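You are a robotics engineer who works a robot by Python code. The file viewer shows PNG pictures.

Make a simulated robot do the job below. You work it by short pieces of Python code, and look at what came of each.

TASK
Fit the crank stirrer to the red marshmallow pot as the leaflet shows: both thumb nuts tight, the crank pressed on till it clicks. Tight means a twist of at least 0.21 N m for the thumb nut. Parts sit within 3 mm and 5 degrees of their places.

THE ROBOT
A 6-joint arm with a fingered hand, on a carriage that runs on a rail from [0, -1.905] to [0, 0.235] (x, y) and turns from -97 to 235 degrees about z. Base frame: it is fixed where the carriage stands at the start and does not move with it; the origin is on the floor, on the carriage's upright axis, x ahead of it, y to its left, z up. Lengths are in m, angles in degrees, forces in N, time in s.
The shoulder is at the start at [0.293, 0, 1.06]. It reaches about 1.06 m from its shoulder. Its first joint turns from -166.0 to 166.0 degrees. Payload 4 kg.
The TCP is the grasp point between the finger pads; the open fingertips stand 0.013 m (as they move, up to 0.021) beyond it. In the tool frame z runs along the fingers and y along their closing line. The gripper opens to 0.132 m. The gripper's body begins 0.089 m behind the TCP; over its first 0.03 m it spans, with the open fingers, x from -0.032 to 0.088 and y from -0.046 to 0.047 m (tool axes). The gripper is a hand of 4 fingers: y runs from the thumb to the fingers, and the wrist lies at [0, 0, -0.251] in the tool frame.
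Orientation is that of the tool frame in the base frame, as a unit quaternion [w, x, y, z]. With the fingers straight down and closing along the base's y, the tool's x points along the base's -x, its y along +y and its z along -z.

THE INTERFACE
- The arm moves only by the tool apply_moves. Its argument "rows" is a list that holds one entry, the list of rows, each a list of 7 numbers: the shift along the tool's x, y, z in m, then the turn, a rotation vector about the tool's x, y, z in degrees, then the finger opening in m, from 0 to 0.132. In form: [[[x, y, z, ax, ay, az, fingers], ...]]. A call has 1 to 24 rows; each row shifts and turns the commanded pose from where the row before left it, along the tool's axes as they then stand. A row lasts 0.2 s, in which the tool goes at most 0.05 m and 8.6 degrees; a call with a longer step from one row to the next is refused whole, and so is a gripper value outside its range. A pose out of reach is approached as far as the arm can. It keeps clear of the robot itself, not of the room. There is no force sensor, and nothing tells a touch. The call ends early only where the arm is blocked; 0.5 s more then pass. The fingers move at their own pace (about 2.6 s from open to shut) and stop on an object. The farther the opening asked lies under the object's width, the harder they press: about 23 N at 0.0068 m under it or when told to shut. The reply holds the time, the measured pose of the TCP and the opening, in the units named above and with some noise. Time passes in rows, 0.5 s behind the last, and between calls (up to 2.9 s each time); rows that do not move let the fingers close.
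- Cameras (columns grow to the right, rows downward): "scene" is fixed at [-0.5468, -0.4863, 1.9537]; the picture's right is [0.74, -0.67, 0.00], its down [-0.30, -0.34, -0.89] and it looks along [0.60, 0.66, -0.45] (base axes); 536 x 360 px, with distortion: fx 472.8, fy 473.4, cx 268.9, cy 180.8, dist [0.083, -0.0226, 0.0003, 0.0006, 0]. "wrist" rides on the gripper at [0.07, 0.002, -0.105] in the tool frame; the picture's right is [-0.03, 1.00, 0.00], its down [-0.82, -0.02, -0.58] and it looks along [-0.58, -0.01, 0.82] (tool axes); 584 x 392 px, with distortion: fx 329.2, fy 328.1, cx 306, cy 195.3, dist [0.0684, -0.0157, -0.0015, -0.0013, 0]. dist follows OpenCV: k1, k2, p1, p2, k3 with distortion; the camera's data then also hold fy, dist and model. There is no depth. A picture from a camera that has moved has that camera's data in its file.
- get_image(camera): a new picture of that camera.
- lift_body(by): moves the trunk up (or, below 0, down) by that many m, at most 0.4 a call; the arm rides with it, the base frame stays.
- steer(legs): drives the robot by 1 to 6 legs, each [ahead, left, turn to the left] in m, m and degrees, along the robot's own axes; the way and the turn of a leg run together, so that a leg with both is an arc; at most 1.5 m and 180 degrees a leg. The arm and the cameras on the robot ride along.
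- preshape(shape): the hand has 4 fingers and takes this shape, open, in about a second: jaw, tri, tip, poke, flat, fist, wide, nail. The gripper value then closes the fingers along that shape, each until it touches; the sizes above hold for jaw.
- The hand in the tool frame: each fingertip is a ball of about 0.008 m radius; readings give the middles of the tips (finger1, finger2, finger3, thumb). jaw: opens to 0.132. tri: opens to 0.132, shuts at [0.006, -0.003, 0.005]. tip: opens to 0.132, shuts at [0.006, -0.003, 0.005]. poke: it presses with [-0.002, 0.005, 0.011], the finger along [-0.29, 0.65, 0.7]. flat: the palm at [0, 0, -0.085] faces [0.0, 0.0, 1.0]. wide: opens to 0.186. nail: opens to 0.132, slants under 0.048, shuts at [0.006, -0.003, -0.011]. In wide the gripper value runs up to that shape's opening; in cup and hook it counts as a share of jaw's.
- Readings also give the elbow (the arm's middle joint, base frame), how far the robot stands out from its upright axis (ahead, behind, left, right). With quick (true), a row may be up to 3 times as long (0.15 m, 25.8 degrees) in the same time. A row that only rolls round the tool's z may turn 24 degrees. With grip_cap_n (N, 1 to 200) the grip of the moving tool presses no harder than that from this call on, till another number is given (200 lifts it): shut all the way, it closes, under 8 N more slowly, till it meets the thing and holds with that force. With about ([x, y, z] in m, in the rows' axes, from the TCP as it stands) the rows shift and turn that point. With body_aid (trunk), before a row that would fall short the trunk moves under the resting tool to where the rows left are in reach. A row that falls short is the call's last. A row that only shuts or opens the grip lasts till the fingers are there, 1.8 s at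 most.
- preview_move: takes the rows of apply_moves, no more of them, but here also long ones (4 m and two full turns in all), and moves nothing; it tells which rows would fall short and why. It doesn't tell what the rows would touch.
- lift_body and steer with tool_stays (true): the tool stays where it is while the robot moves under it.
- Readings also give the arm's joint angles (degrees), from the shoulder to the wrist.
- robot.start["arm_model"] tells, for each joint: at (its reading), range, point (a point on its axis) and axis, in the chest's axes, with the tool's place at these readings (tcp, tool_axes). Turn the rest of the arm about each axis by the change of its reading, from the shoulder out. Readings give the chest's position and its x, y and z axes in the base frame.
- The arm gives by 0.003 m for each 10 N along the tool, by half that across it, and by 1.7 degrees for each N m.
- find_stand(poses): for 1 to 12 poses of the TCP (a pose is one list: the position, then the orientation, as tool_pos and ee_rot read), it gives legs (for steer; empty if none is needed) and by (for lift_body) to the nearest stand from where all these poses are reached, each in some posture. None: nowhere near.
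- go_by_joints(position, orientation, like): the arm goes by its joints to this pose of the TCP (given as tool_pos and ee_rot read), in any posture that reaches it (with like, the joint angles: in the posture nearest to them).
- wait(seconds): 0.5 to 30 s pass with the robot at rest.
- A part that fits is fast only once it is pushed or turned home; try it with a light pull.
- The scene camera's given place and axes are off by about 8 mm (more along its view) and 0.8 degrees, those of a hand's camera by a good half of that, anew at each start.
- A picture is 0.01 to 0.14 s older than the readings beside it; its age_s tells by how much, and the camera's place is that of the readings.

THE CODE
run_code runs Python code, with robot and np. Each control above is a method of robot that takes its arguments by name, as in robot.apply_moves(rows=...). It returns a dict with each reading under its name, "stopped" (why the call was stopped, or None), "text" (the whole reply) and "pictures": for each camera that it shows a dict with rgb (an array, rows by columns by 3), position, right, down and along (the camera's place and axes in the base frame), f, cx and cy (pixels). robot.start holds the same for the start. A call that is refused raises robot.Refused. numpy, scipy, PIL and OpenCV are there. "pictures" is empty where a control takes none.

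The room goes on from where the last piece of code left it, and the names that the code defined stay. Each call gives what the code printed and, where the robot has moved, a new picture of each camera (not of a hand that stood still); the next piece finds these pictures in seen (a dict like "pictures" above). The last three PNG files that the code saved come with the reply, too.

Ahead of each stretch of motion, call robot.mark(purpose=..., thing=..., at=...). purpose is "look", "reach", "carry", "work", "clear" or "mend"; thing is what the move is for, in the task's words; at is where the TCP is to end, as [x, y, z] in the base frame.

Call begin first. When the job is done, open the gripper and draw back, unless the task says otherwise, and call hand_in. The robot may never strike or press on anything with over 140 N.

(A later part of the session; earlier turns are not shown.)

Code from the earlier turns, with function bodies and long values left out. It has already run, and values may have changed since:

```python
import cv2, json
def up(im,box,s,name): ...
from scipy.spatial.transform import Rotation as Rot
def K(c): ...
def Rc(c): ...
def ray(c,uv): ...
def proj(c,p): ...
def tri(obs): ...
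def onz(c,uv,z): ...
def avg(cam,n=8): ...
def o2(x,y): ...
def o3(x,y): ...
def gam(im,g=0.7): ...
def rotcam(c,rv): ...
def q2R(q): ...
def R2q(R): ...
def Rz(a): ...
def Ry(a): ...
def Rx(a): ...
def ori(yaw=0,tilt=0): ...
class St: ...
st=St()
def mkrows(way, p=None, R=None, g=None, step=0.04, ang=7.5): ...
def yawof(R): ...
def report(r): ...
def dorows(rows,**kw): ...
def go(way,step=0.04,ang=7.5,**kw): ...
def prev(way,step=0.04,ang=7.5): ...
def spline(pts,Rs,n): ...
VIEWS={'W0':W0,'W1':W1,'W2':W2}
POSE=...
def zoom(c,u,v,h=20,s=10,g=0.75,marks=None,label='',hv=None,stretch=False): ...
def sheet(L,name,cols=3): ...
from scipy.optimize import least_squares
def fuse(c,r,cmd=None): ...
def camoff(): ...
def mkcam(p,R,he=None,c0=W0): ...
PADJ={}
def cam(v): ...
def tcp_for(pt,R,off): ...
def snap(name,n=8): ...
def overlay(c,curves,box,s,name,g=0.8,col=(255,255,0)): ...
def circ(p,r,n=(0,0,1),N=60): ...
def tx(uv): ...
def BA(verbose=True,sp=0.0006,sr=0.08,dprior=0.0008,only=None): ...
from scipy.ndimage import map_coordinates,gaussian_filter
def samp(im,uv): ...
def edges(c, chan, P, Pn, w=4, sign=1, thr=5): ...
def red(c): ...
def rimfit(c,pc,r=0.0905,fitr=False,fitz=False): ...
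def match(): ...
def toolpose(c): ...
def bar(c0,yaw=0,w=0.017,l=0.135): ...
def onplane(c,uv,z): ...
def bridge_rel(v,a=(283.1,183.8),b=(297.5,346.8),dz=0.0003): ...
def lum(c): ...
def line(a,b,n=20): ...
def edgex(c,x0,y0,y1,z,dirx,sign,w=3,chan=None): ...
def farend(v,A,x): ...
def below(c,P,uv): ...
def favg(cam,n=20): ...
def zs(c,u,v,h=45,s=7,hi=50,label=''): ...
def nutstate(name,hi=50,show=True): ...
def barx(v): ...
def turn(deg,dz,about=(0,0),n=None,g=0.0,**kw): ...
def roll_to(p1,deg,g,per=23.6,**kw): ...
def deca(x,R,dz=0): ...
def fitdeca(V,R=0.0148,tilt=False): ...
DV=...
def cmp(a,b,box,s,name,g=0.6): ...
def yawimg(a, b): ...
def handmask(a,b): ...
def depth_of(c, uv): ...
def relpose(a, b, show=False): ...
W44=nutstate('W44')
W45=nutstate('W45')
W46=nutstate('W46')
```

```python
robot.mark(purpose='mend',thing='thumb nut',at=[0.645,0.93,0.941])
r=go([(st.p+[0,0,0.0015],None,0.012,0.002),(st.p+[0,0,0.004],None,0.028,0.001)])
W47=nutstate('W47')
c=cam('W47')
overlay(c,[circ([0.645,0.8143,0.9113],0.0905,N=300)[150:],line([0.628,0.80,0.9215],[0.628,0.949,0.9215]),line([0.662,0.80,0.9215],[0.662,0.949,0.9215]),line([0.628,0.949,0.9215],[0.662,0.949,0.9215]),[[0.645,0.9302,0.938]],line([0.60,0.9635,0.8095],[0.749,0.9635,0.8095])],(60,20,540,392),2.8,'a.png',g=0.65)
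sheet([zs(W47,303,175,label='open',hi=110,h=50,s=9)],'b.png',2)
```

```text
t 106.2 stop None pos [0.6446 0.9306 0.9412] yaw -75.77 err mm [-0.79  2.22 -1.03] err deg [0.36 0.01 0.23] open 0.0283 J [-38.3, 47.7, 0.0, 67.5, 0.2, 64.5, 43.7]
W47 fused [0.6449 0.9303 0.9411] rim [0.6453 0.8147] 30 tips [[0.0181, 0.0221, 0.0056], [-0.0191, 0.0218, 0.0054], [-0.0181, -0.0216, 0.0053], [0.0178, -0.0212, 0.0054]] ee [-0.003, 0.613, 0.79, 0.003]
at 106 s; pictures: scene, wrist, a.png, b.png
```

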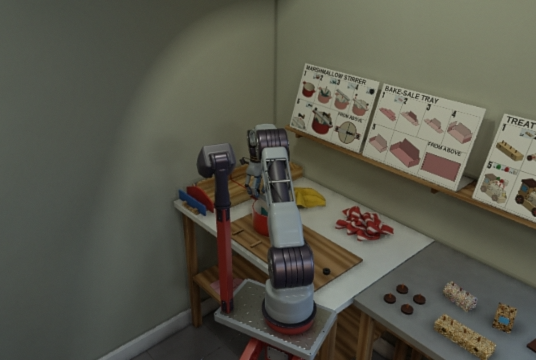

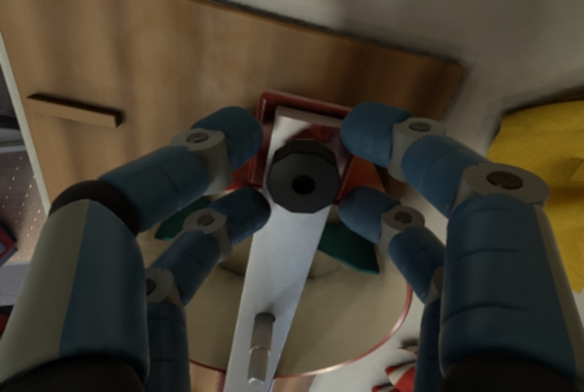

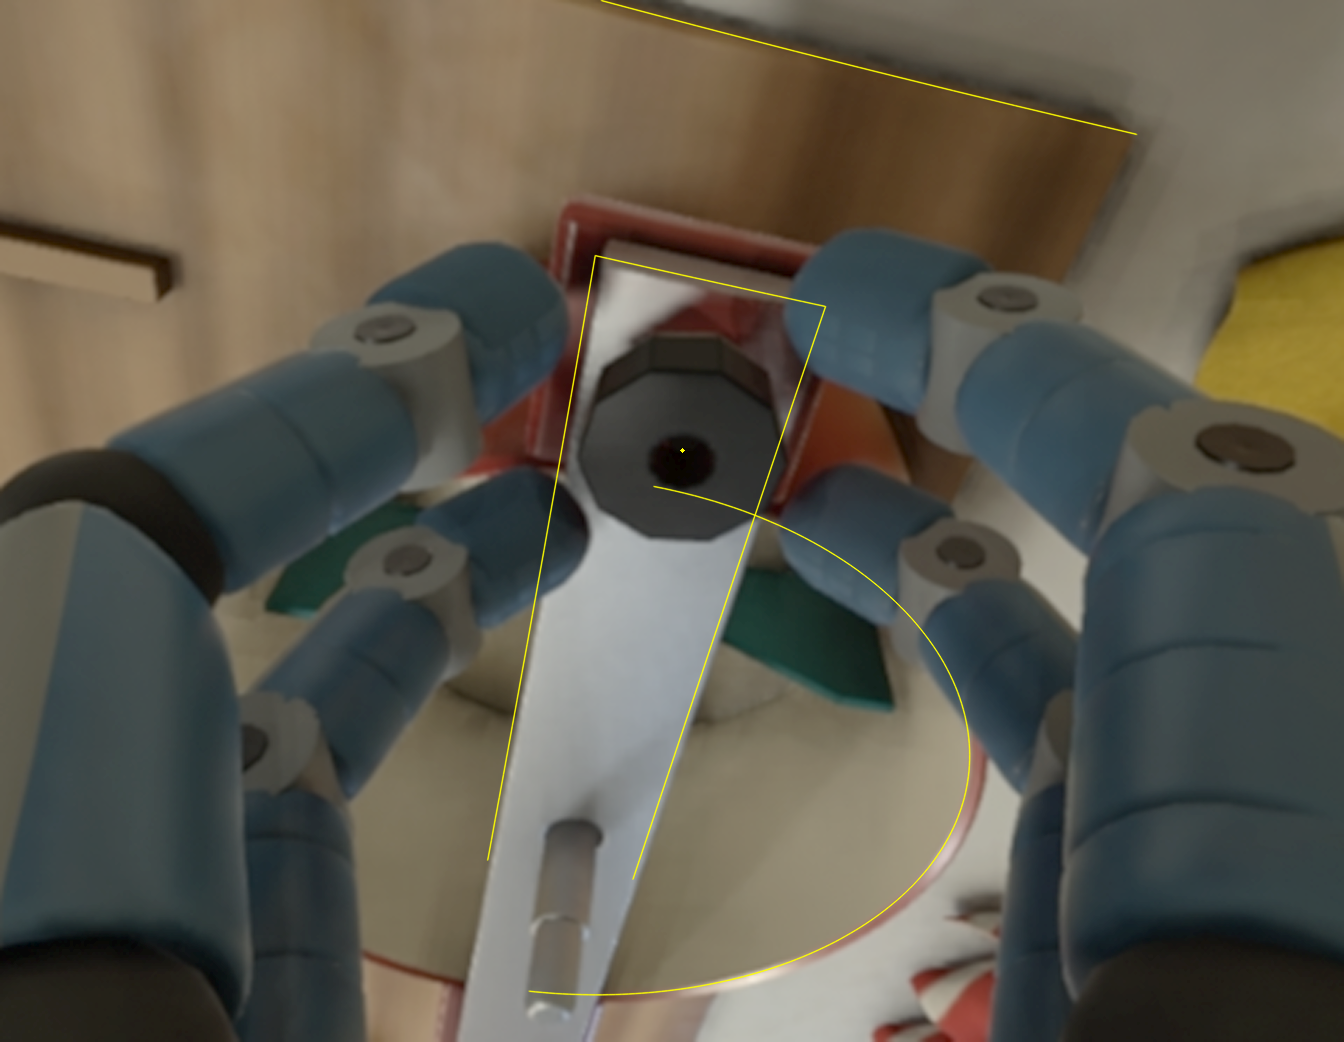

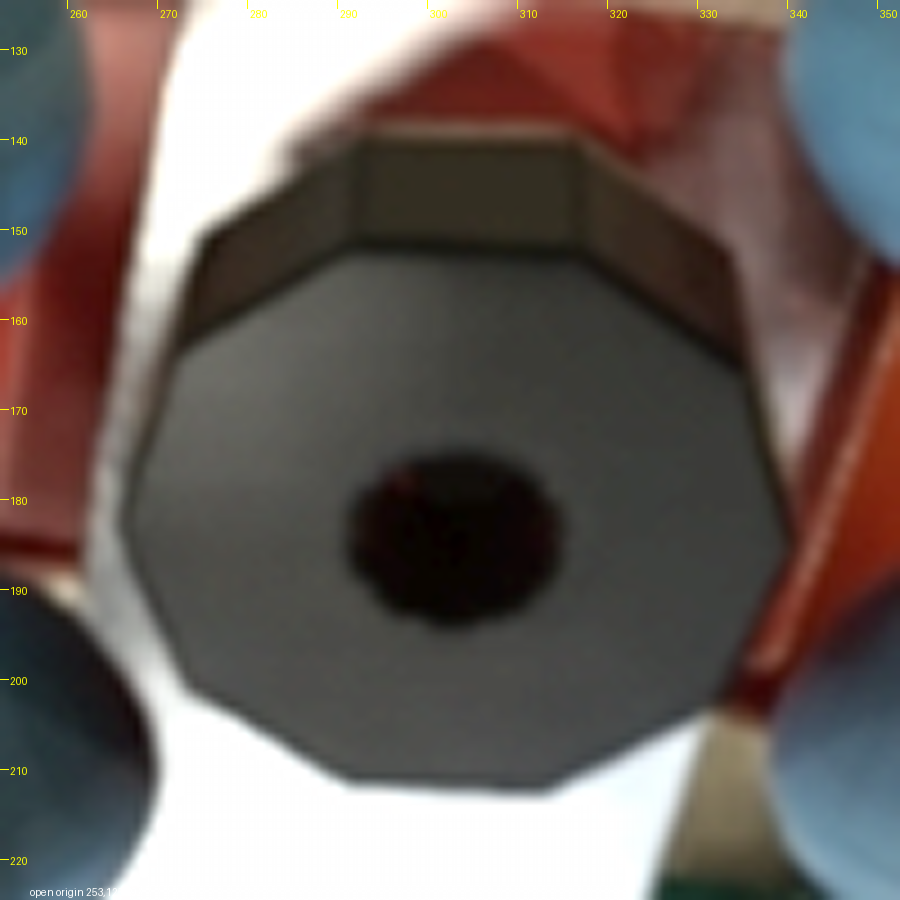

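```python
DV['W47']=[(290.5,152),(317,153),(335.5,166),(340.5,185),(331.5,203),(313,213),(291,211.7),(273,201),(265.7,182.5),(272,163.7)]
x,e=fitdeca(DV['W47']);p,R=POSE['W47'];print(x,e,p+R@x[:3],(yawof(R)-x[3])%36)
robot.mark(purpose='work',thing='thumb nut',at=[0.645,0.93,0.941])
r=dorows([[-0.0005,0,0,0,0,0,0.0]],grip_cap_n=12)
W48=nutstate('W48')
r=roll_to(st.p,20,0.0,per=10)
W49=nutstate('W49')
r=roll_to(st.p,20,0.0,per=10)
W50=nutstate('W50')
sheet([zs(W48,303,180,label='gripped',hi=90),zs(W49,303,180,label='20',hi=90),zs(W50,303,180,label='40',hi=90)],'b.png',2)
```

```text
[ -0.0008   0.       0.0015 -14.599 ] 0.36144064110907165 [0.6451 0.9295 0.9396] 10.906471583604713
t 108.2 stop None pos [0.6432 0.9303 0.9392] yaw -75.80 err mm [-2.26  2.41 -2.96] err deg [0.37 0.07 0.2 ] open 0.0011 J [-38.3, 47.8, 0.0, 67.4, 0.2, 64.5, 43.7]
W48 fused [0.6449 0.9306 0.9391] rim [0.6433 0.8173] 19 tips [[0.0173, 0.006, 0.0037], [-0.0176, 0.0075, 0.0035], [-0.0184, -0.008, 0.0037], [0.019, -0.0053, 0.0034]] ee [-0.002, 0.613, 0.79, 0.002]
t 109.0 stop None pos [0.6442 0.931  0.9403] yaw -95.93 err mm [-1.25  3.13 -1.92] err deg [ 0.08 -0.11  0.07] open 0.0003 J [-38.3, 47.8, 0.0, 67.3, 0.0, 64.7, 64.0]
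W49 fused [0.6452 0.9307 0.9395] rim [0.645 0.815] 7 tips [[0.0183, 0.005, 0.0036], [-0.0178, 0.007, 0.0042], [-0.018, -0.0067, 0.0039], [0.0192, -0.0048, 0.0022]] ee [0.001, 0.743, 0.67, 0.002]
t 109.8 stop None pos [0.6439 0.931  0.9395] yaw -115.89 err mm [-1.61  3.13 -2.69] err deg [-0.14 -0.07  0.11] open 0.0002 J [-38.3, 47.9, 0.0, 67.2, -0.2, 64.9, 84.0]
W50 fused [0.6452 0.9306 0.9392] rim [0.6436 0.8154] 86 tips [[0.0183, 0.005, 0.0036], [-0.0178, 0.007, 0.0042], [-0.018, -0.0067, 0.0039], [0.0192, -0.0048, 0.0022]] ee [0.001, 0.847, 0.531, 0.0]
at 110 s; pictures: scene, wrist, b.png
```

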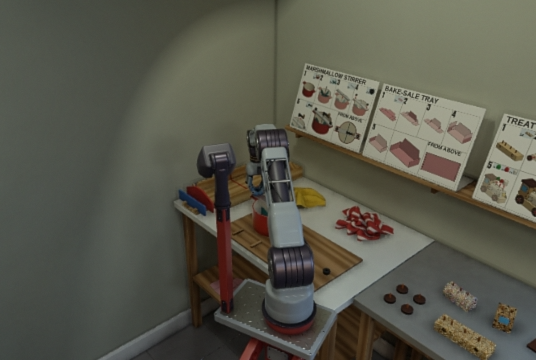

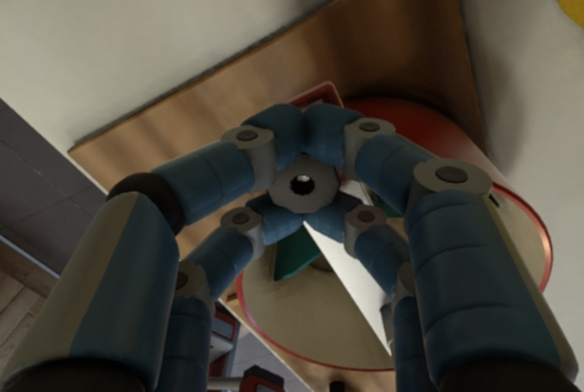

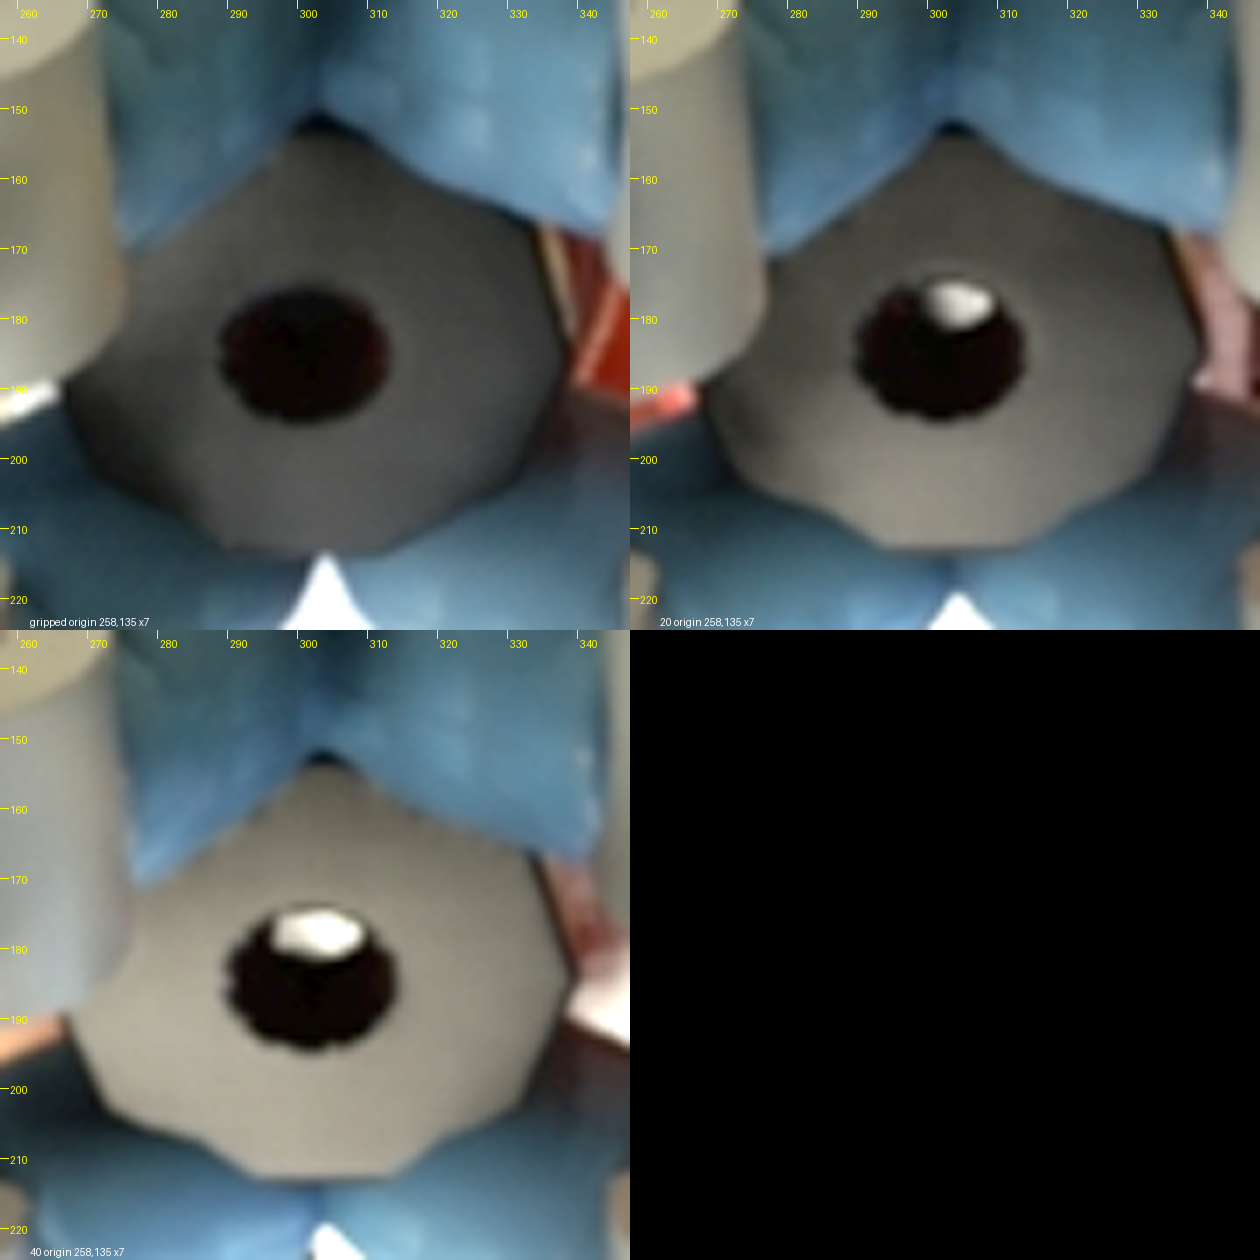

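```python
r=roll_to(st.p+[0,0,-0.0004],84,0.0,per=17)
W51=nutstate('W51')
sheet([zs(W50,303,180,label='before',hi=120),zs(W51,303,180,label='now',hi=70)],'b.png',2)
```

```text
t 111.2 stop None pos [0.6434 0.9311 0.9401] yaw 160.07 err mm [-2.1   3.24 -1.71] err deg [0.05 0.24 0.07] open 0.0002 J [-38.3, 47.9, 0.0, 67.3, 0.0, 64.9, 167.9]
W51 fused [0.6445 0.9308 0.9395] rim [0.6439 0.8155] 22 tips [[0.0183, 0.005, 0.0036], [-0.0176, 0.0065, 0.0039], [-0.018, -0.0067, 0.0039], [0.0192, -0.0048, 0.0022]] ee [0.0, 0.985, -0.172, -0.001]
at 111 s; pictures: scene, wrist, b.png
```

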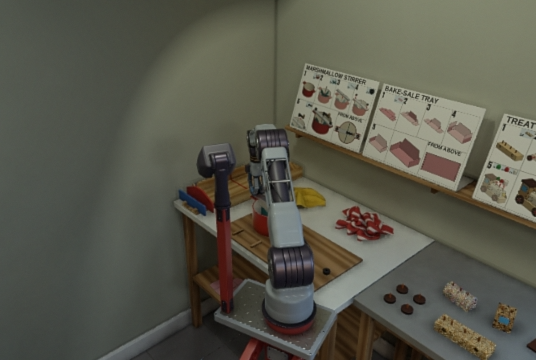

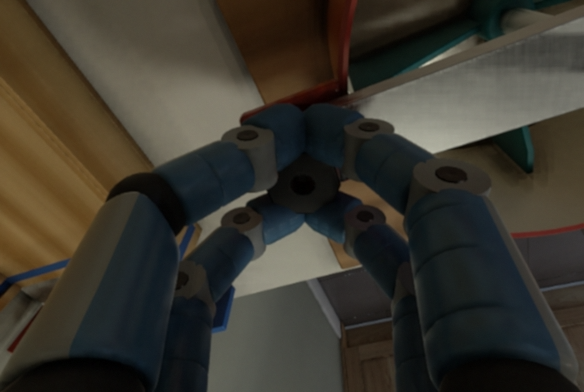

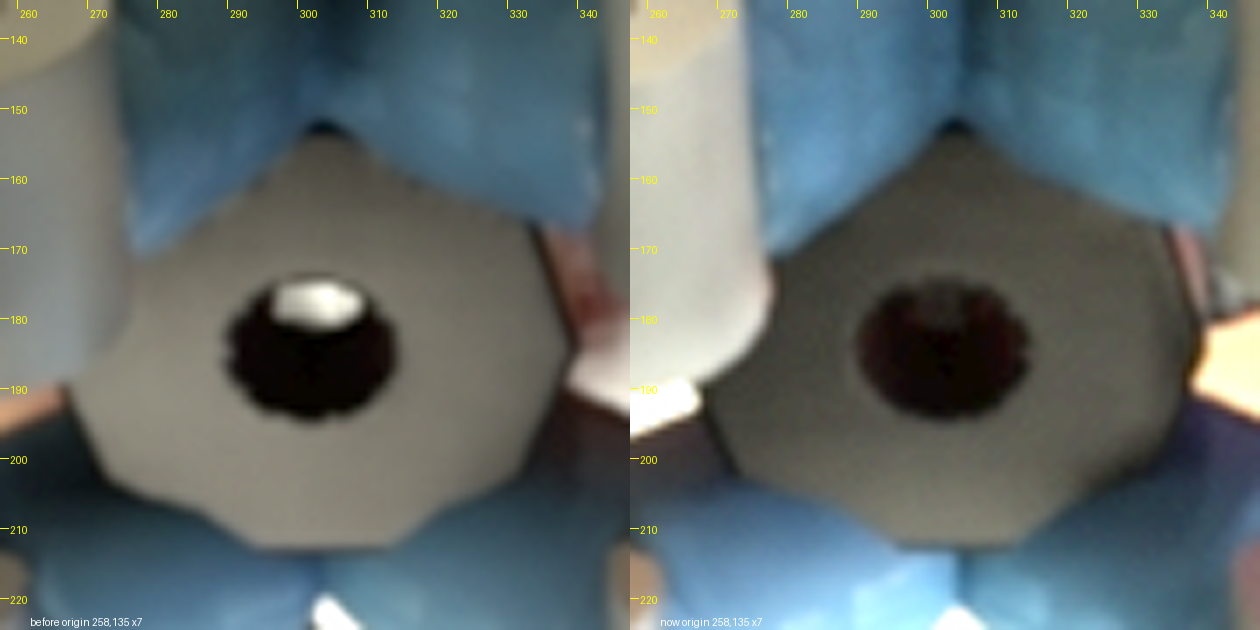

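```python
r=dorows([[0,0,0,0,0,0,0.028]])
r=roll_to(st.p+[0,0,0.0],-332,0.028,per=24)
W52=nutstate('W52')
r=dorows([[0,0,0.0005,0,0,0,0.0]],grip_cap_n=12)
r=roll_to(st.p+[0,0,-0.0007],160,0.0,per=20)
W53=nutstate('W53')
sheet([zs(W52,303,175,label='open',hi=90),zs(W53,303,180,label='160',hi=90)],'b.png',2)
```

```text
t 113.1 stop None pos [0.6454 0.9305 0.9394] yaw 160.30 err mm [-0.05  2.59 -2.41] err deg [0.11 0.04 0.3 ] open 0.0289 J [-38.3, 47.9, 0.0, 67.2, 0.0, 64.9, 167.7]
t 116.3 stop None pos [0.6453 0.9321 0.9392] yaw 132.11 err mm [-0.17  4.18 -2.64] err deg [0.17 0.26 0.11] open 0.0289 J [-38.3, 47.9, 0.0, 67.2, 0.3, 64.9, -164.3]
W52 fused [0.6444 0.9308 0.9395] rim [0.6475 0.8145] 19 tips [[0.0171, 0.0219, 0.005], [-0.0178, 0.0213, 0.0053], [-0.0186, -0.0213, 0.0053], [0.018, -0.0217, 0.0049]] ee [0.0, 0.914, -0.405, -0.003]
t 117.9 stop None pos [0.6442 0.932  0.9402] yaw 131.68 err mm [-1.25  4.16 -1.07] err deg [ 0.09  0.19 -0.32] open 0.0049 J [-38.3, 47.9, 0.0, 67.2, 0.3, 64.9, -163.9]
t 120.5 stop None pos [0.6458 0.9294 0.9379] yaw -28.07 err mm [ 0.27  1.5  -2.71] err deg [ 0.08 -0.23 -0.07] open 0.0026 J [-38.3, 47.8, 0.0, 67.6, -0.1, 64.4, -3.8]
W53 fused [0.6454 0.9291 0.9374] rim [0.6439 0.814 ] 63 tips [[0.0179, 0.006, 0.0038], [-0.0187, 0.0052, 0.003], [-0.0191, -0.0029, 0.0043], [0.0192, -0.0069, 0.0037]] ee [0.001, 0.243, 0.97, 0.001]
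at 121 s; pictures: scene, wrist, b.png
```

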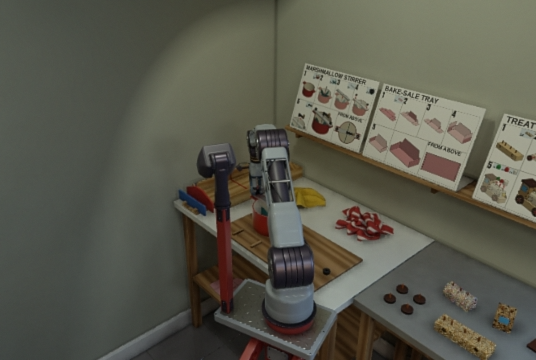

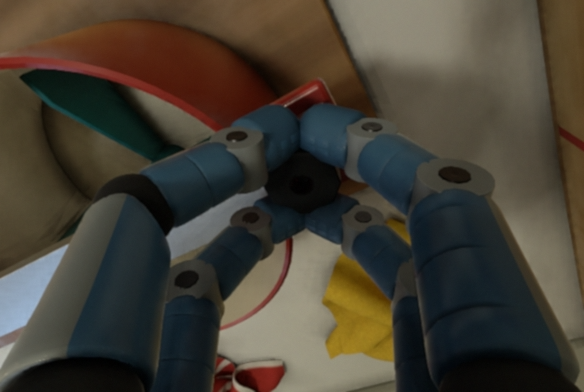

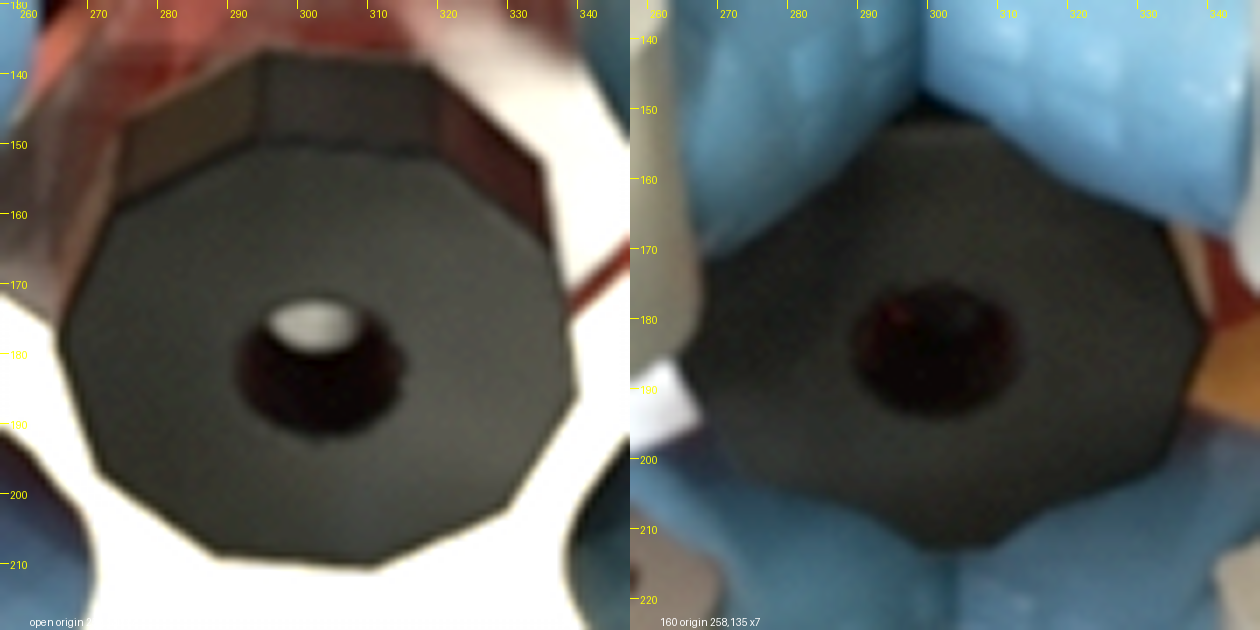

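```python
r=dorows([[0,0,0,0,0,0,0.02],[0,0,-0.003,0,0,0,0.02],[0,0,0,0,0,0,0.0]],grip_cap_n=12)
W54=nutstate('W54')
r=roll_to(st.p+[0,0,-0.0002],54,0.0,per=18)
W55=nutstate('W55')
sheet([zs(W54,303,180,label='gripped',hi=90),zs(W55,303,180,label='54',hi=90)],'b.png',2)
```

```text
t 122.7 stop None pos [0.6458 0.9288 0.9442] yaw -28.05 err mm [0.33 0.96 0.55] err deg [ 0.16 -0.14 -0.05] open 0.004 J [-38.3, 47.5, 0.0, 67.3, 0.0, 64.9, -3.8]
W54 fused [0.6451 0.9297 0.9433] rim [0.6442 0.8148] 70 tips [[0.018, 0.0089, 0.007], [-0.0182, 0.0124, 0.0052], [-0.0179, -0.0084, 0.0072], [0.0183, -0.0122, 0.0051]] ee [0.0, 0.243, 0.97, 0.001]
t 123.8 stop None pos [0.6455 0.9303 0.9408] yaw -81.67 err mm [ 0.04  2.38 -2.58] err deg [ 0.   -0.18  0.33] open 0.0033 J [-38.4, 47.7, 0.0, 67.2, -0.2, 64.9, 49.9]
W55 fused [0.6462 0.9301 0.9411] rim [0.644  0.8154] 9 tips [[0.0183, 0.0056, 0.005], [-0.0188, 0.0055, 0.0039], [-0.0182, -0.0063, 0.0042], [0.0187, -0.0068, 0.0027]] ee [0.002, 0.655, 0.756, 0.001]
at 124 s; pictures: scene, wrist, b.png
```

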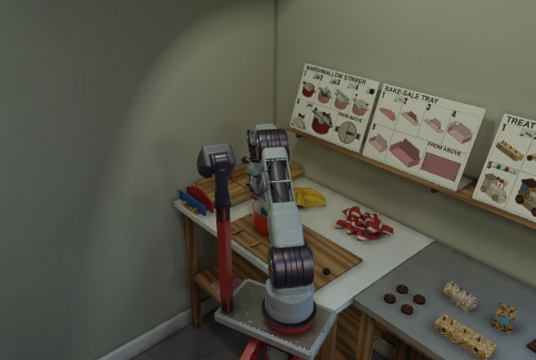

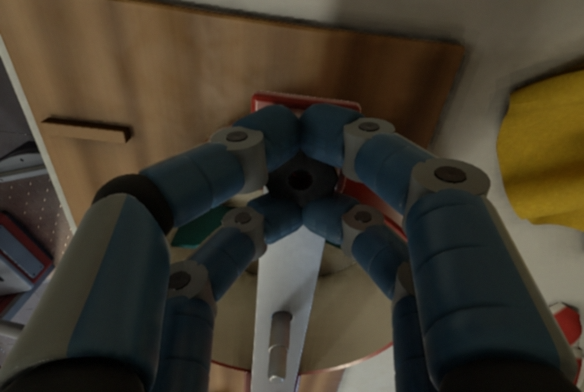

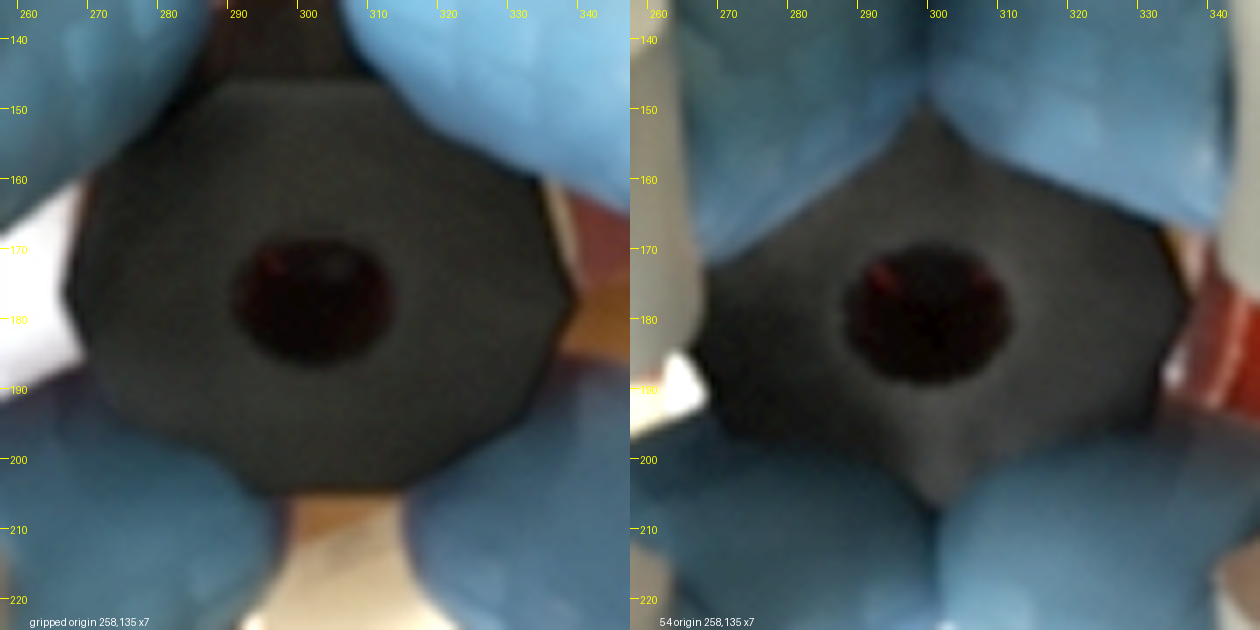

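```python
r=roll_to(st.p+[0,0,-0.0004],50,0.0,per=12.5)
W56=nutstate('W56')
sheet([zs(W55,303,180,label='before',hi=90),zs(W56,303,180,label='now',hi=110)],'b.png',2)
```

```text
t 125.1 stop None pos [0.644  0.9302 0.9419] yaw -132.19 err mm [-1.48  2.34 -1.11] err deg [-0.04 -0.06 -0.19] open 0.0019 J [-38.3, 47.6, 0.0, 67.4, -0.1, 64.8, 100.2]
W56 fused [0.6447 0.9291 0.941 ] rim [0.6445 0.8148] 88 tips [[0.0183, 0.0056, 0.005], [-0.0188, 0.0055, 0.0039], [-0.0182, -0.0052, 0.0048], [0.0187, -0.0068, 0.0027]] ee [0.001, 0.914, 0.406, 0.002]
at 125 s; pictures: scene, wrist, b.png
```

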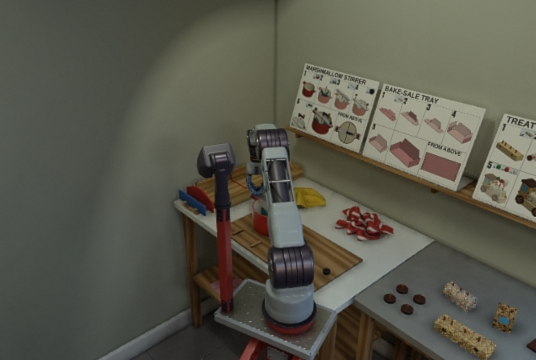

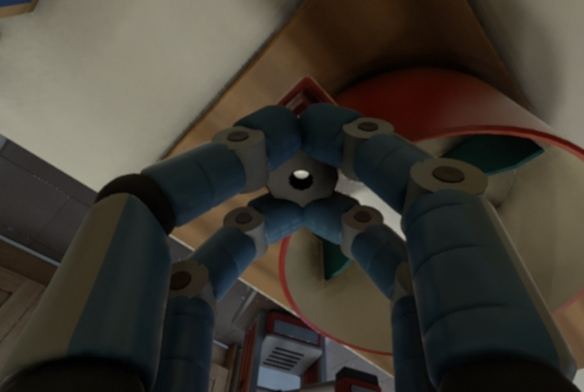

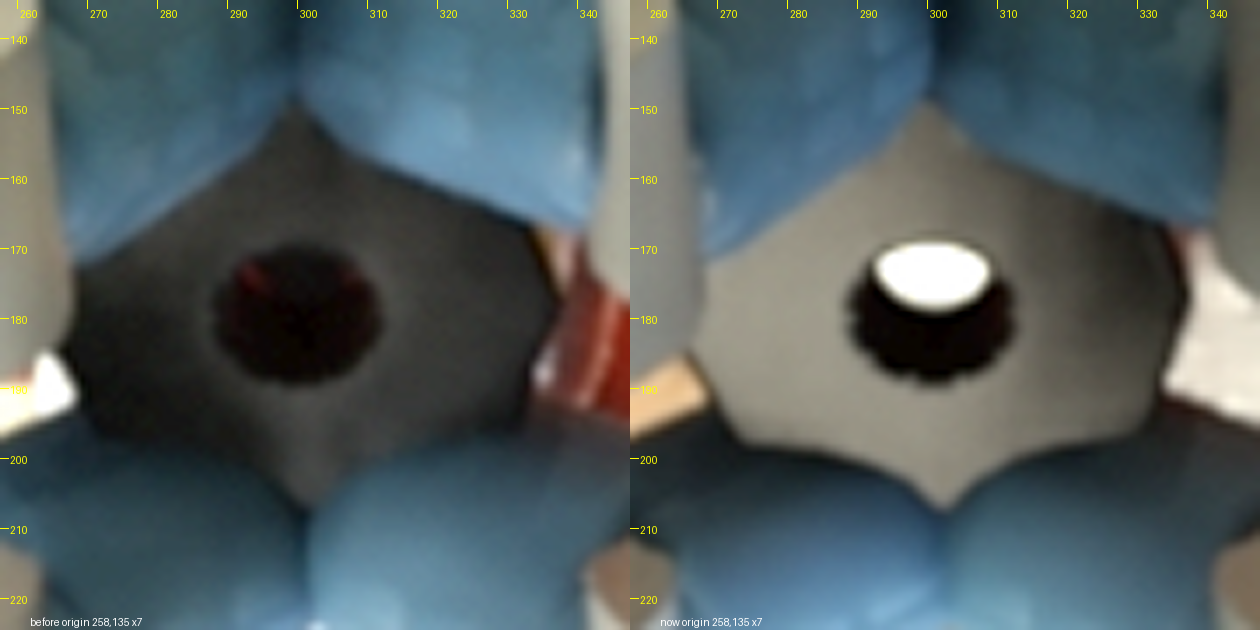

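```python
r=roll_to(st.p+[0,0,-0.0002],30,0.0,per=10)
W57=nutstate('W57')
r=roll_to(st.p+[0,0,-0.0001],36,0.0,per=12)
W58=nutstate('W58')
sheet([zs(W57,303,180,label='30',hi=90),zs(W58,303,180,label='66',hi=70)],'b.png',2)
```

```text
t 126.1 stop None pos [0.6462 0.9295 0.9415] yaw -162.01 err mm [ 0.72  1.63 -1.35] err deg [ 0.2   0.19 -0.01] open 0.0019 J [-38.2, 47.6, 0.0, 67.5, 0.2, 64.8, 129.9]
W57 fused [0.6451 0.9288 0.9406] rim [0.6436 0.8145] 36 tips [[0.0183, 0.0056, 0.005], [-0.0188, 0.0055, 0.0039], [-0.0178, -0.0058, 0.0047], [0.0184, -0.006, 0.0029]] ee [-0.002, 0.988, 0.157, -0.001]
t 127.3 stop None pos [0.6451 0.9306 0.9411] yaw 162.00 err mm [-0.37  2.74 -1.62] err deg [-0.12  0.2  -0.  ] open 0.002 J [-38.3, 47.8, 0.0, 67.2, 0.1, 65.2, 166.0]
W58 fused [0.6448 0.93   0.9409] rim [0.6458 0.8148] 22 tips [[0.0183, 0.0056, 0.005], [-0.0188, 0.0055, 0.0039], [-0.0178, -0.0058, 0.0047], [0.0184, -0.006, 0.0029]] ee [0.001, 0.988, -0.156, 0.0]
at 127 s; pictures: scene, wrist, b.png
```

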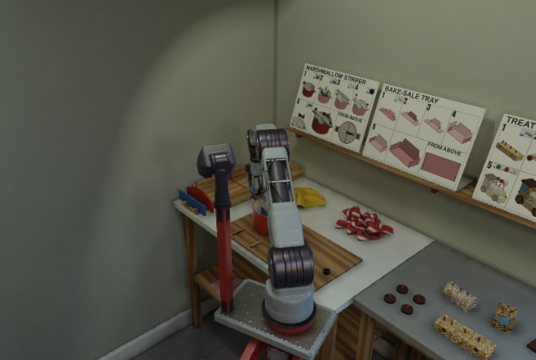

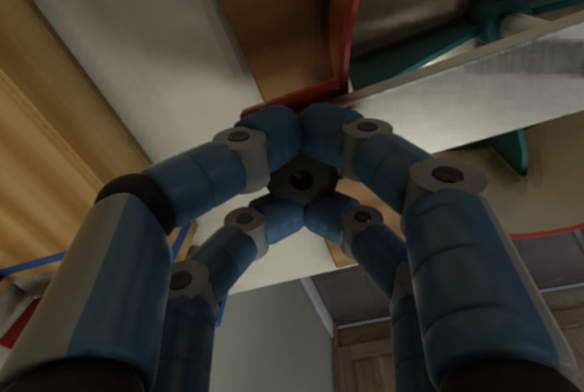

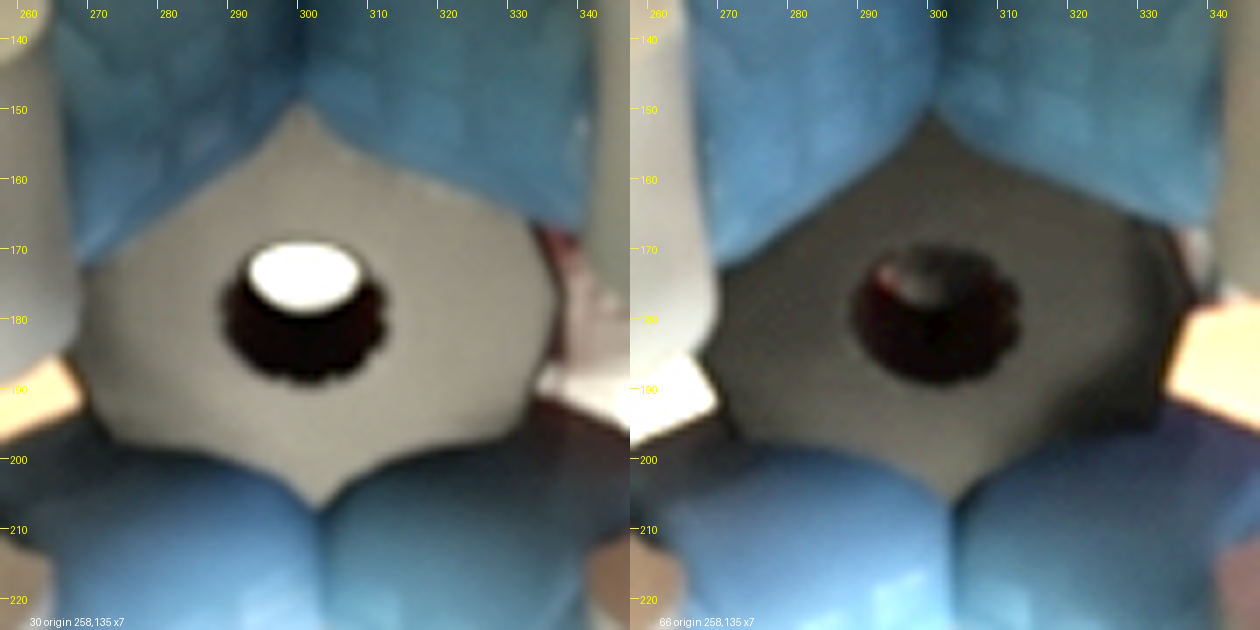

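```python
r=dorows([[0,0,0,0,0,0,0.028]])
r=roll_to([st.p[0],st.p[1],0.9420],-328,0.028,per=24)
W59=nutstate('W59')
r=dorows([[0,0,0,0,0,0,0.0]],grip_cap_n=12)
r=roll_to(st.p+[0,0,-0.0002],50,0.0,per=12.5)
W60=nutstate('W60')
r=roll_to(st.p+[0,0,-0.0002],50,0.0,per=12.5)
W61=nutstate('W61')
sheet([zs(W59,303,175,label='open',hi=90),zs(W60,303,180,label='50',hi=90),zs(W61,303,180,label='100',hi=90)],'b.png',2)
```

```text
t 129.1 stop None pos [0.6453 0.931  0.9407] yaw 162.18 err mm [-0.17  3.08 -2.04] err deg [-0.04  0.15  0.18] open 0.029 J [-38.3, 47.8, 0.0, 67.2, 0.1, 65.0, 165.9]
t 132.3 stop None pos [0.6446 0.931  0.9392] yaw 130.41 err mm [-0.84  3.13 -2.78] err deg [-0.08  0.13  0.41] open 0.0289 J [-38.3, 48.0, 0.0, 67.2, 0.0, 64.9, -162.3]
W59 fused [0.6454 0.9301 0.9386] rim [0.6464 0.8141] 20 tips [[0.0179, 0.0217, 0.0048], [-0.0173, 0.0216, 0.0048], [-0.018, -0.0219, 0.0055], [0.0186, -0.0219, 0.0047]] ee [0.0, 0.908, -0.42, -0.001]
t 133.9 stop None pos [0.6446 0.9311 0.9391] yaw 130.08 err mm [-0.91  3.19 -2.92] err deg [0.03 0.07 0.08] open 0.0035 J [-38.3, 47.9, 0.0, 67.2, 0.0, 64.9, -162.1]
t 135.8 stop None pos [0.6452 0.931  0.9381] yaw 80.46 err mm [-0.32  3.08 -3.66] err deg [-0.02  0.13  0.46] open 0.0014 J [-38.3, 48.0, 0.0, 67.4, 0.1, 64.8, -112.5]
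W60 fused [0.6441 0.9301 0.9381] rim [0.6444 0.8143] 46 tips [[0.0185, 0.0036, 0.0037], [-0.0181, 0.0063, 0.0039], [-0.0179, -0.0051, 0.0035], [0.0183, -0.0063, 0.0037]] ee [0.0, -0.646, 0.763, 0.001]
t 137.1 stop None pos [0.6462 0.9307 0.9381] yaw 30.81 err mm [ 0.74  2.86 -3.53] err deg [0.04 0.24 0.81] open 0.0008 J [-38.3, 48.1, 0.0, 67.1, 0.2, 64.9, -62.9]
W61 fused [0.6453 0.9305 0.9366] rim [0.6443 0.8139] 28 tips [[0.0186, -0.0013, 0.0034], [-0.0176, 0.0078, 0.0038], [-0.0177, -0.0008, 0.0035], [0.0194, -0.0085, 0.004]] ee [-0.002, -0.267, 0.964, 0.001]
at 137 s; pictures: scene, wrist, b.png
```

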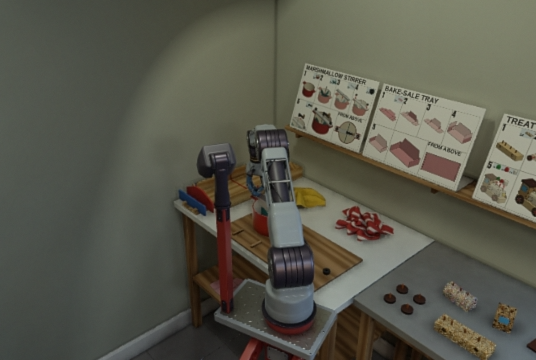

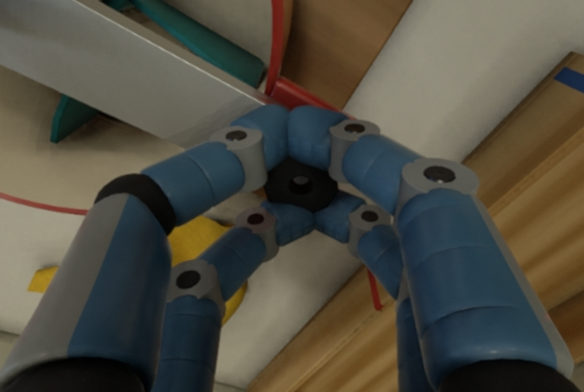

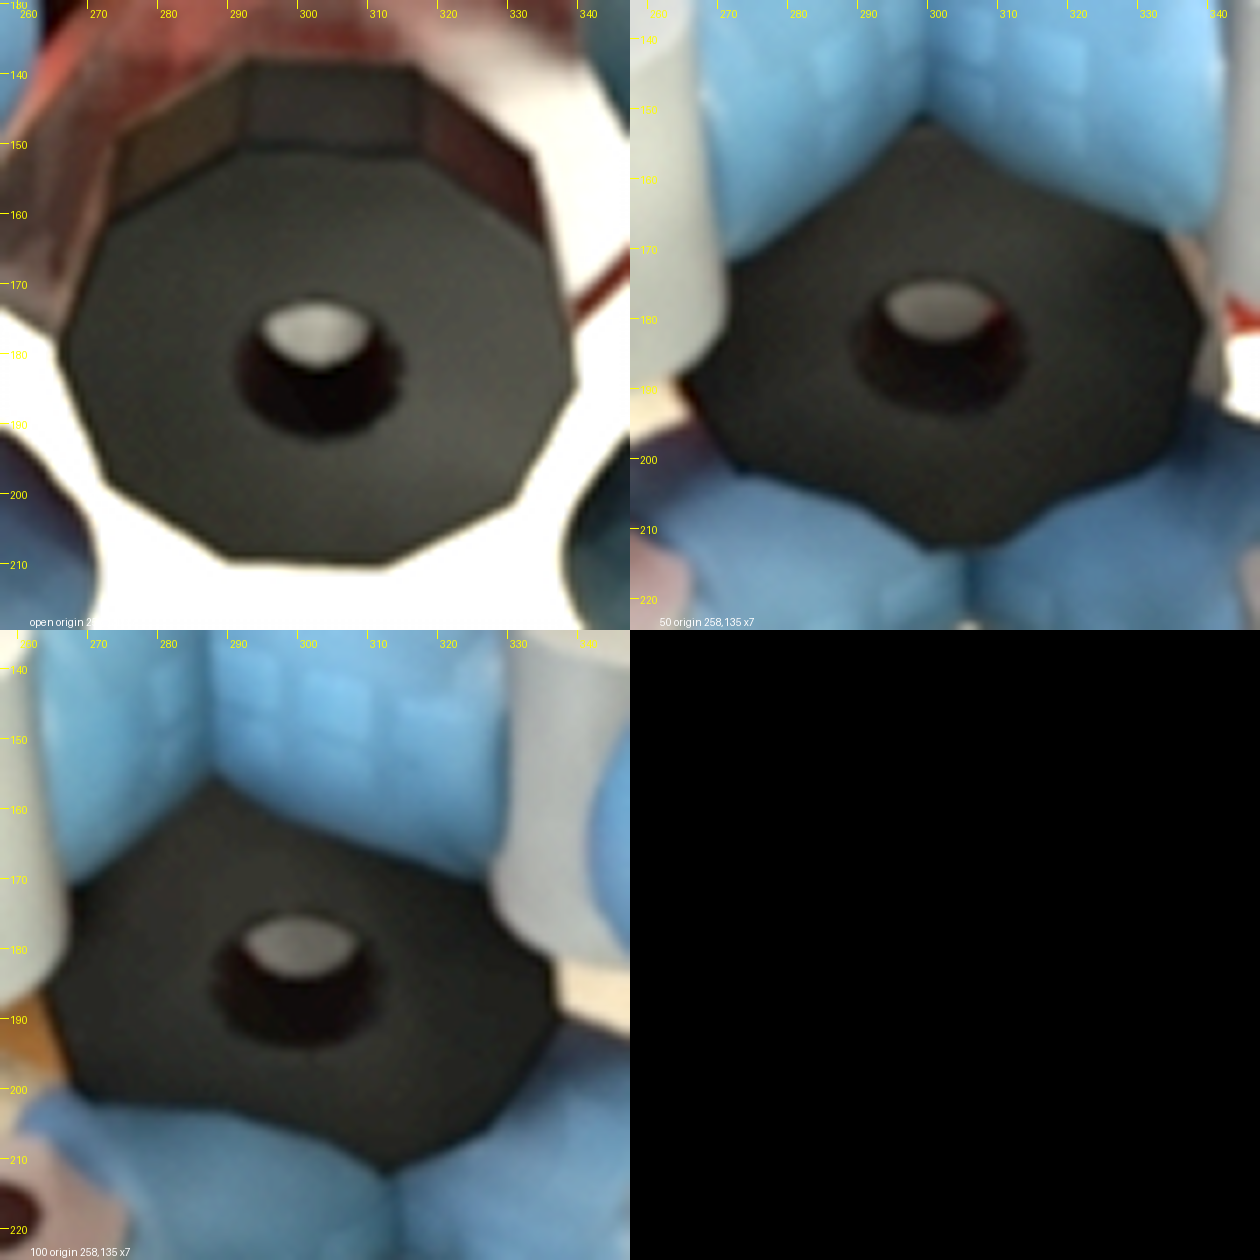

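```python
r=dorows([[0,0,0,0,0,0,0.028]])
W62=nutstate('W62')
print(relpose('W61','W62'))
sheet([zs(W62,303,175,label='open',hi=90,h=50,s=9)],'b.png',2)
c=cam('W62')
overlay(c,[circ([0.645,0.8143,0.9113],0.0905,N=300)[150:],line([0.628,0.84,0.9215],[0.628,0.949,0.9215]),line([0.662,0.84,0.9215],[0.662,0.949,0.9215]),line([0.628,0.949,0.9215],[0.662,0.949,0.9215]),[[0.645,0.9302,0.938]],line([0.60,0.9635,0.8095],[0.749,0.9635,0.8095])],(0,0,540,300),2.6,'a.png',g=0.65)
```

```text
t 139.1 stop None pos [0.6461 0.9308 0.9384] yaw 30.07 err mm [ 0.58  2.9  -3.19] err deg [0.   0.18 0.07] open 0.0272 J [-38.3, 48.0, 0.0, 67.2, 0.2, 64.9, -62.1]
W62 fused [0.6447 0.9305 0.9388] rim [0.6439 0.814 ] 21 tips [[0.0179, 0.0215, 0.0063], [-0.018, 0.0216, 0.0046], [-0.018, -0.0215, 0.0049], [0.019, -0.0225, 0.0047]] ee [-0.002, -0.26, 0.965, 0.0]
(array([-0.2074, -0.1105,  1.7593, -0.0257, -0.1256, -0.6906]), np.float64(0.21205060317068158))
at 139 s; pictures: scene, wrist, b.png, a.png
```

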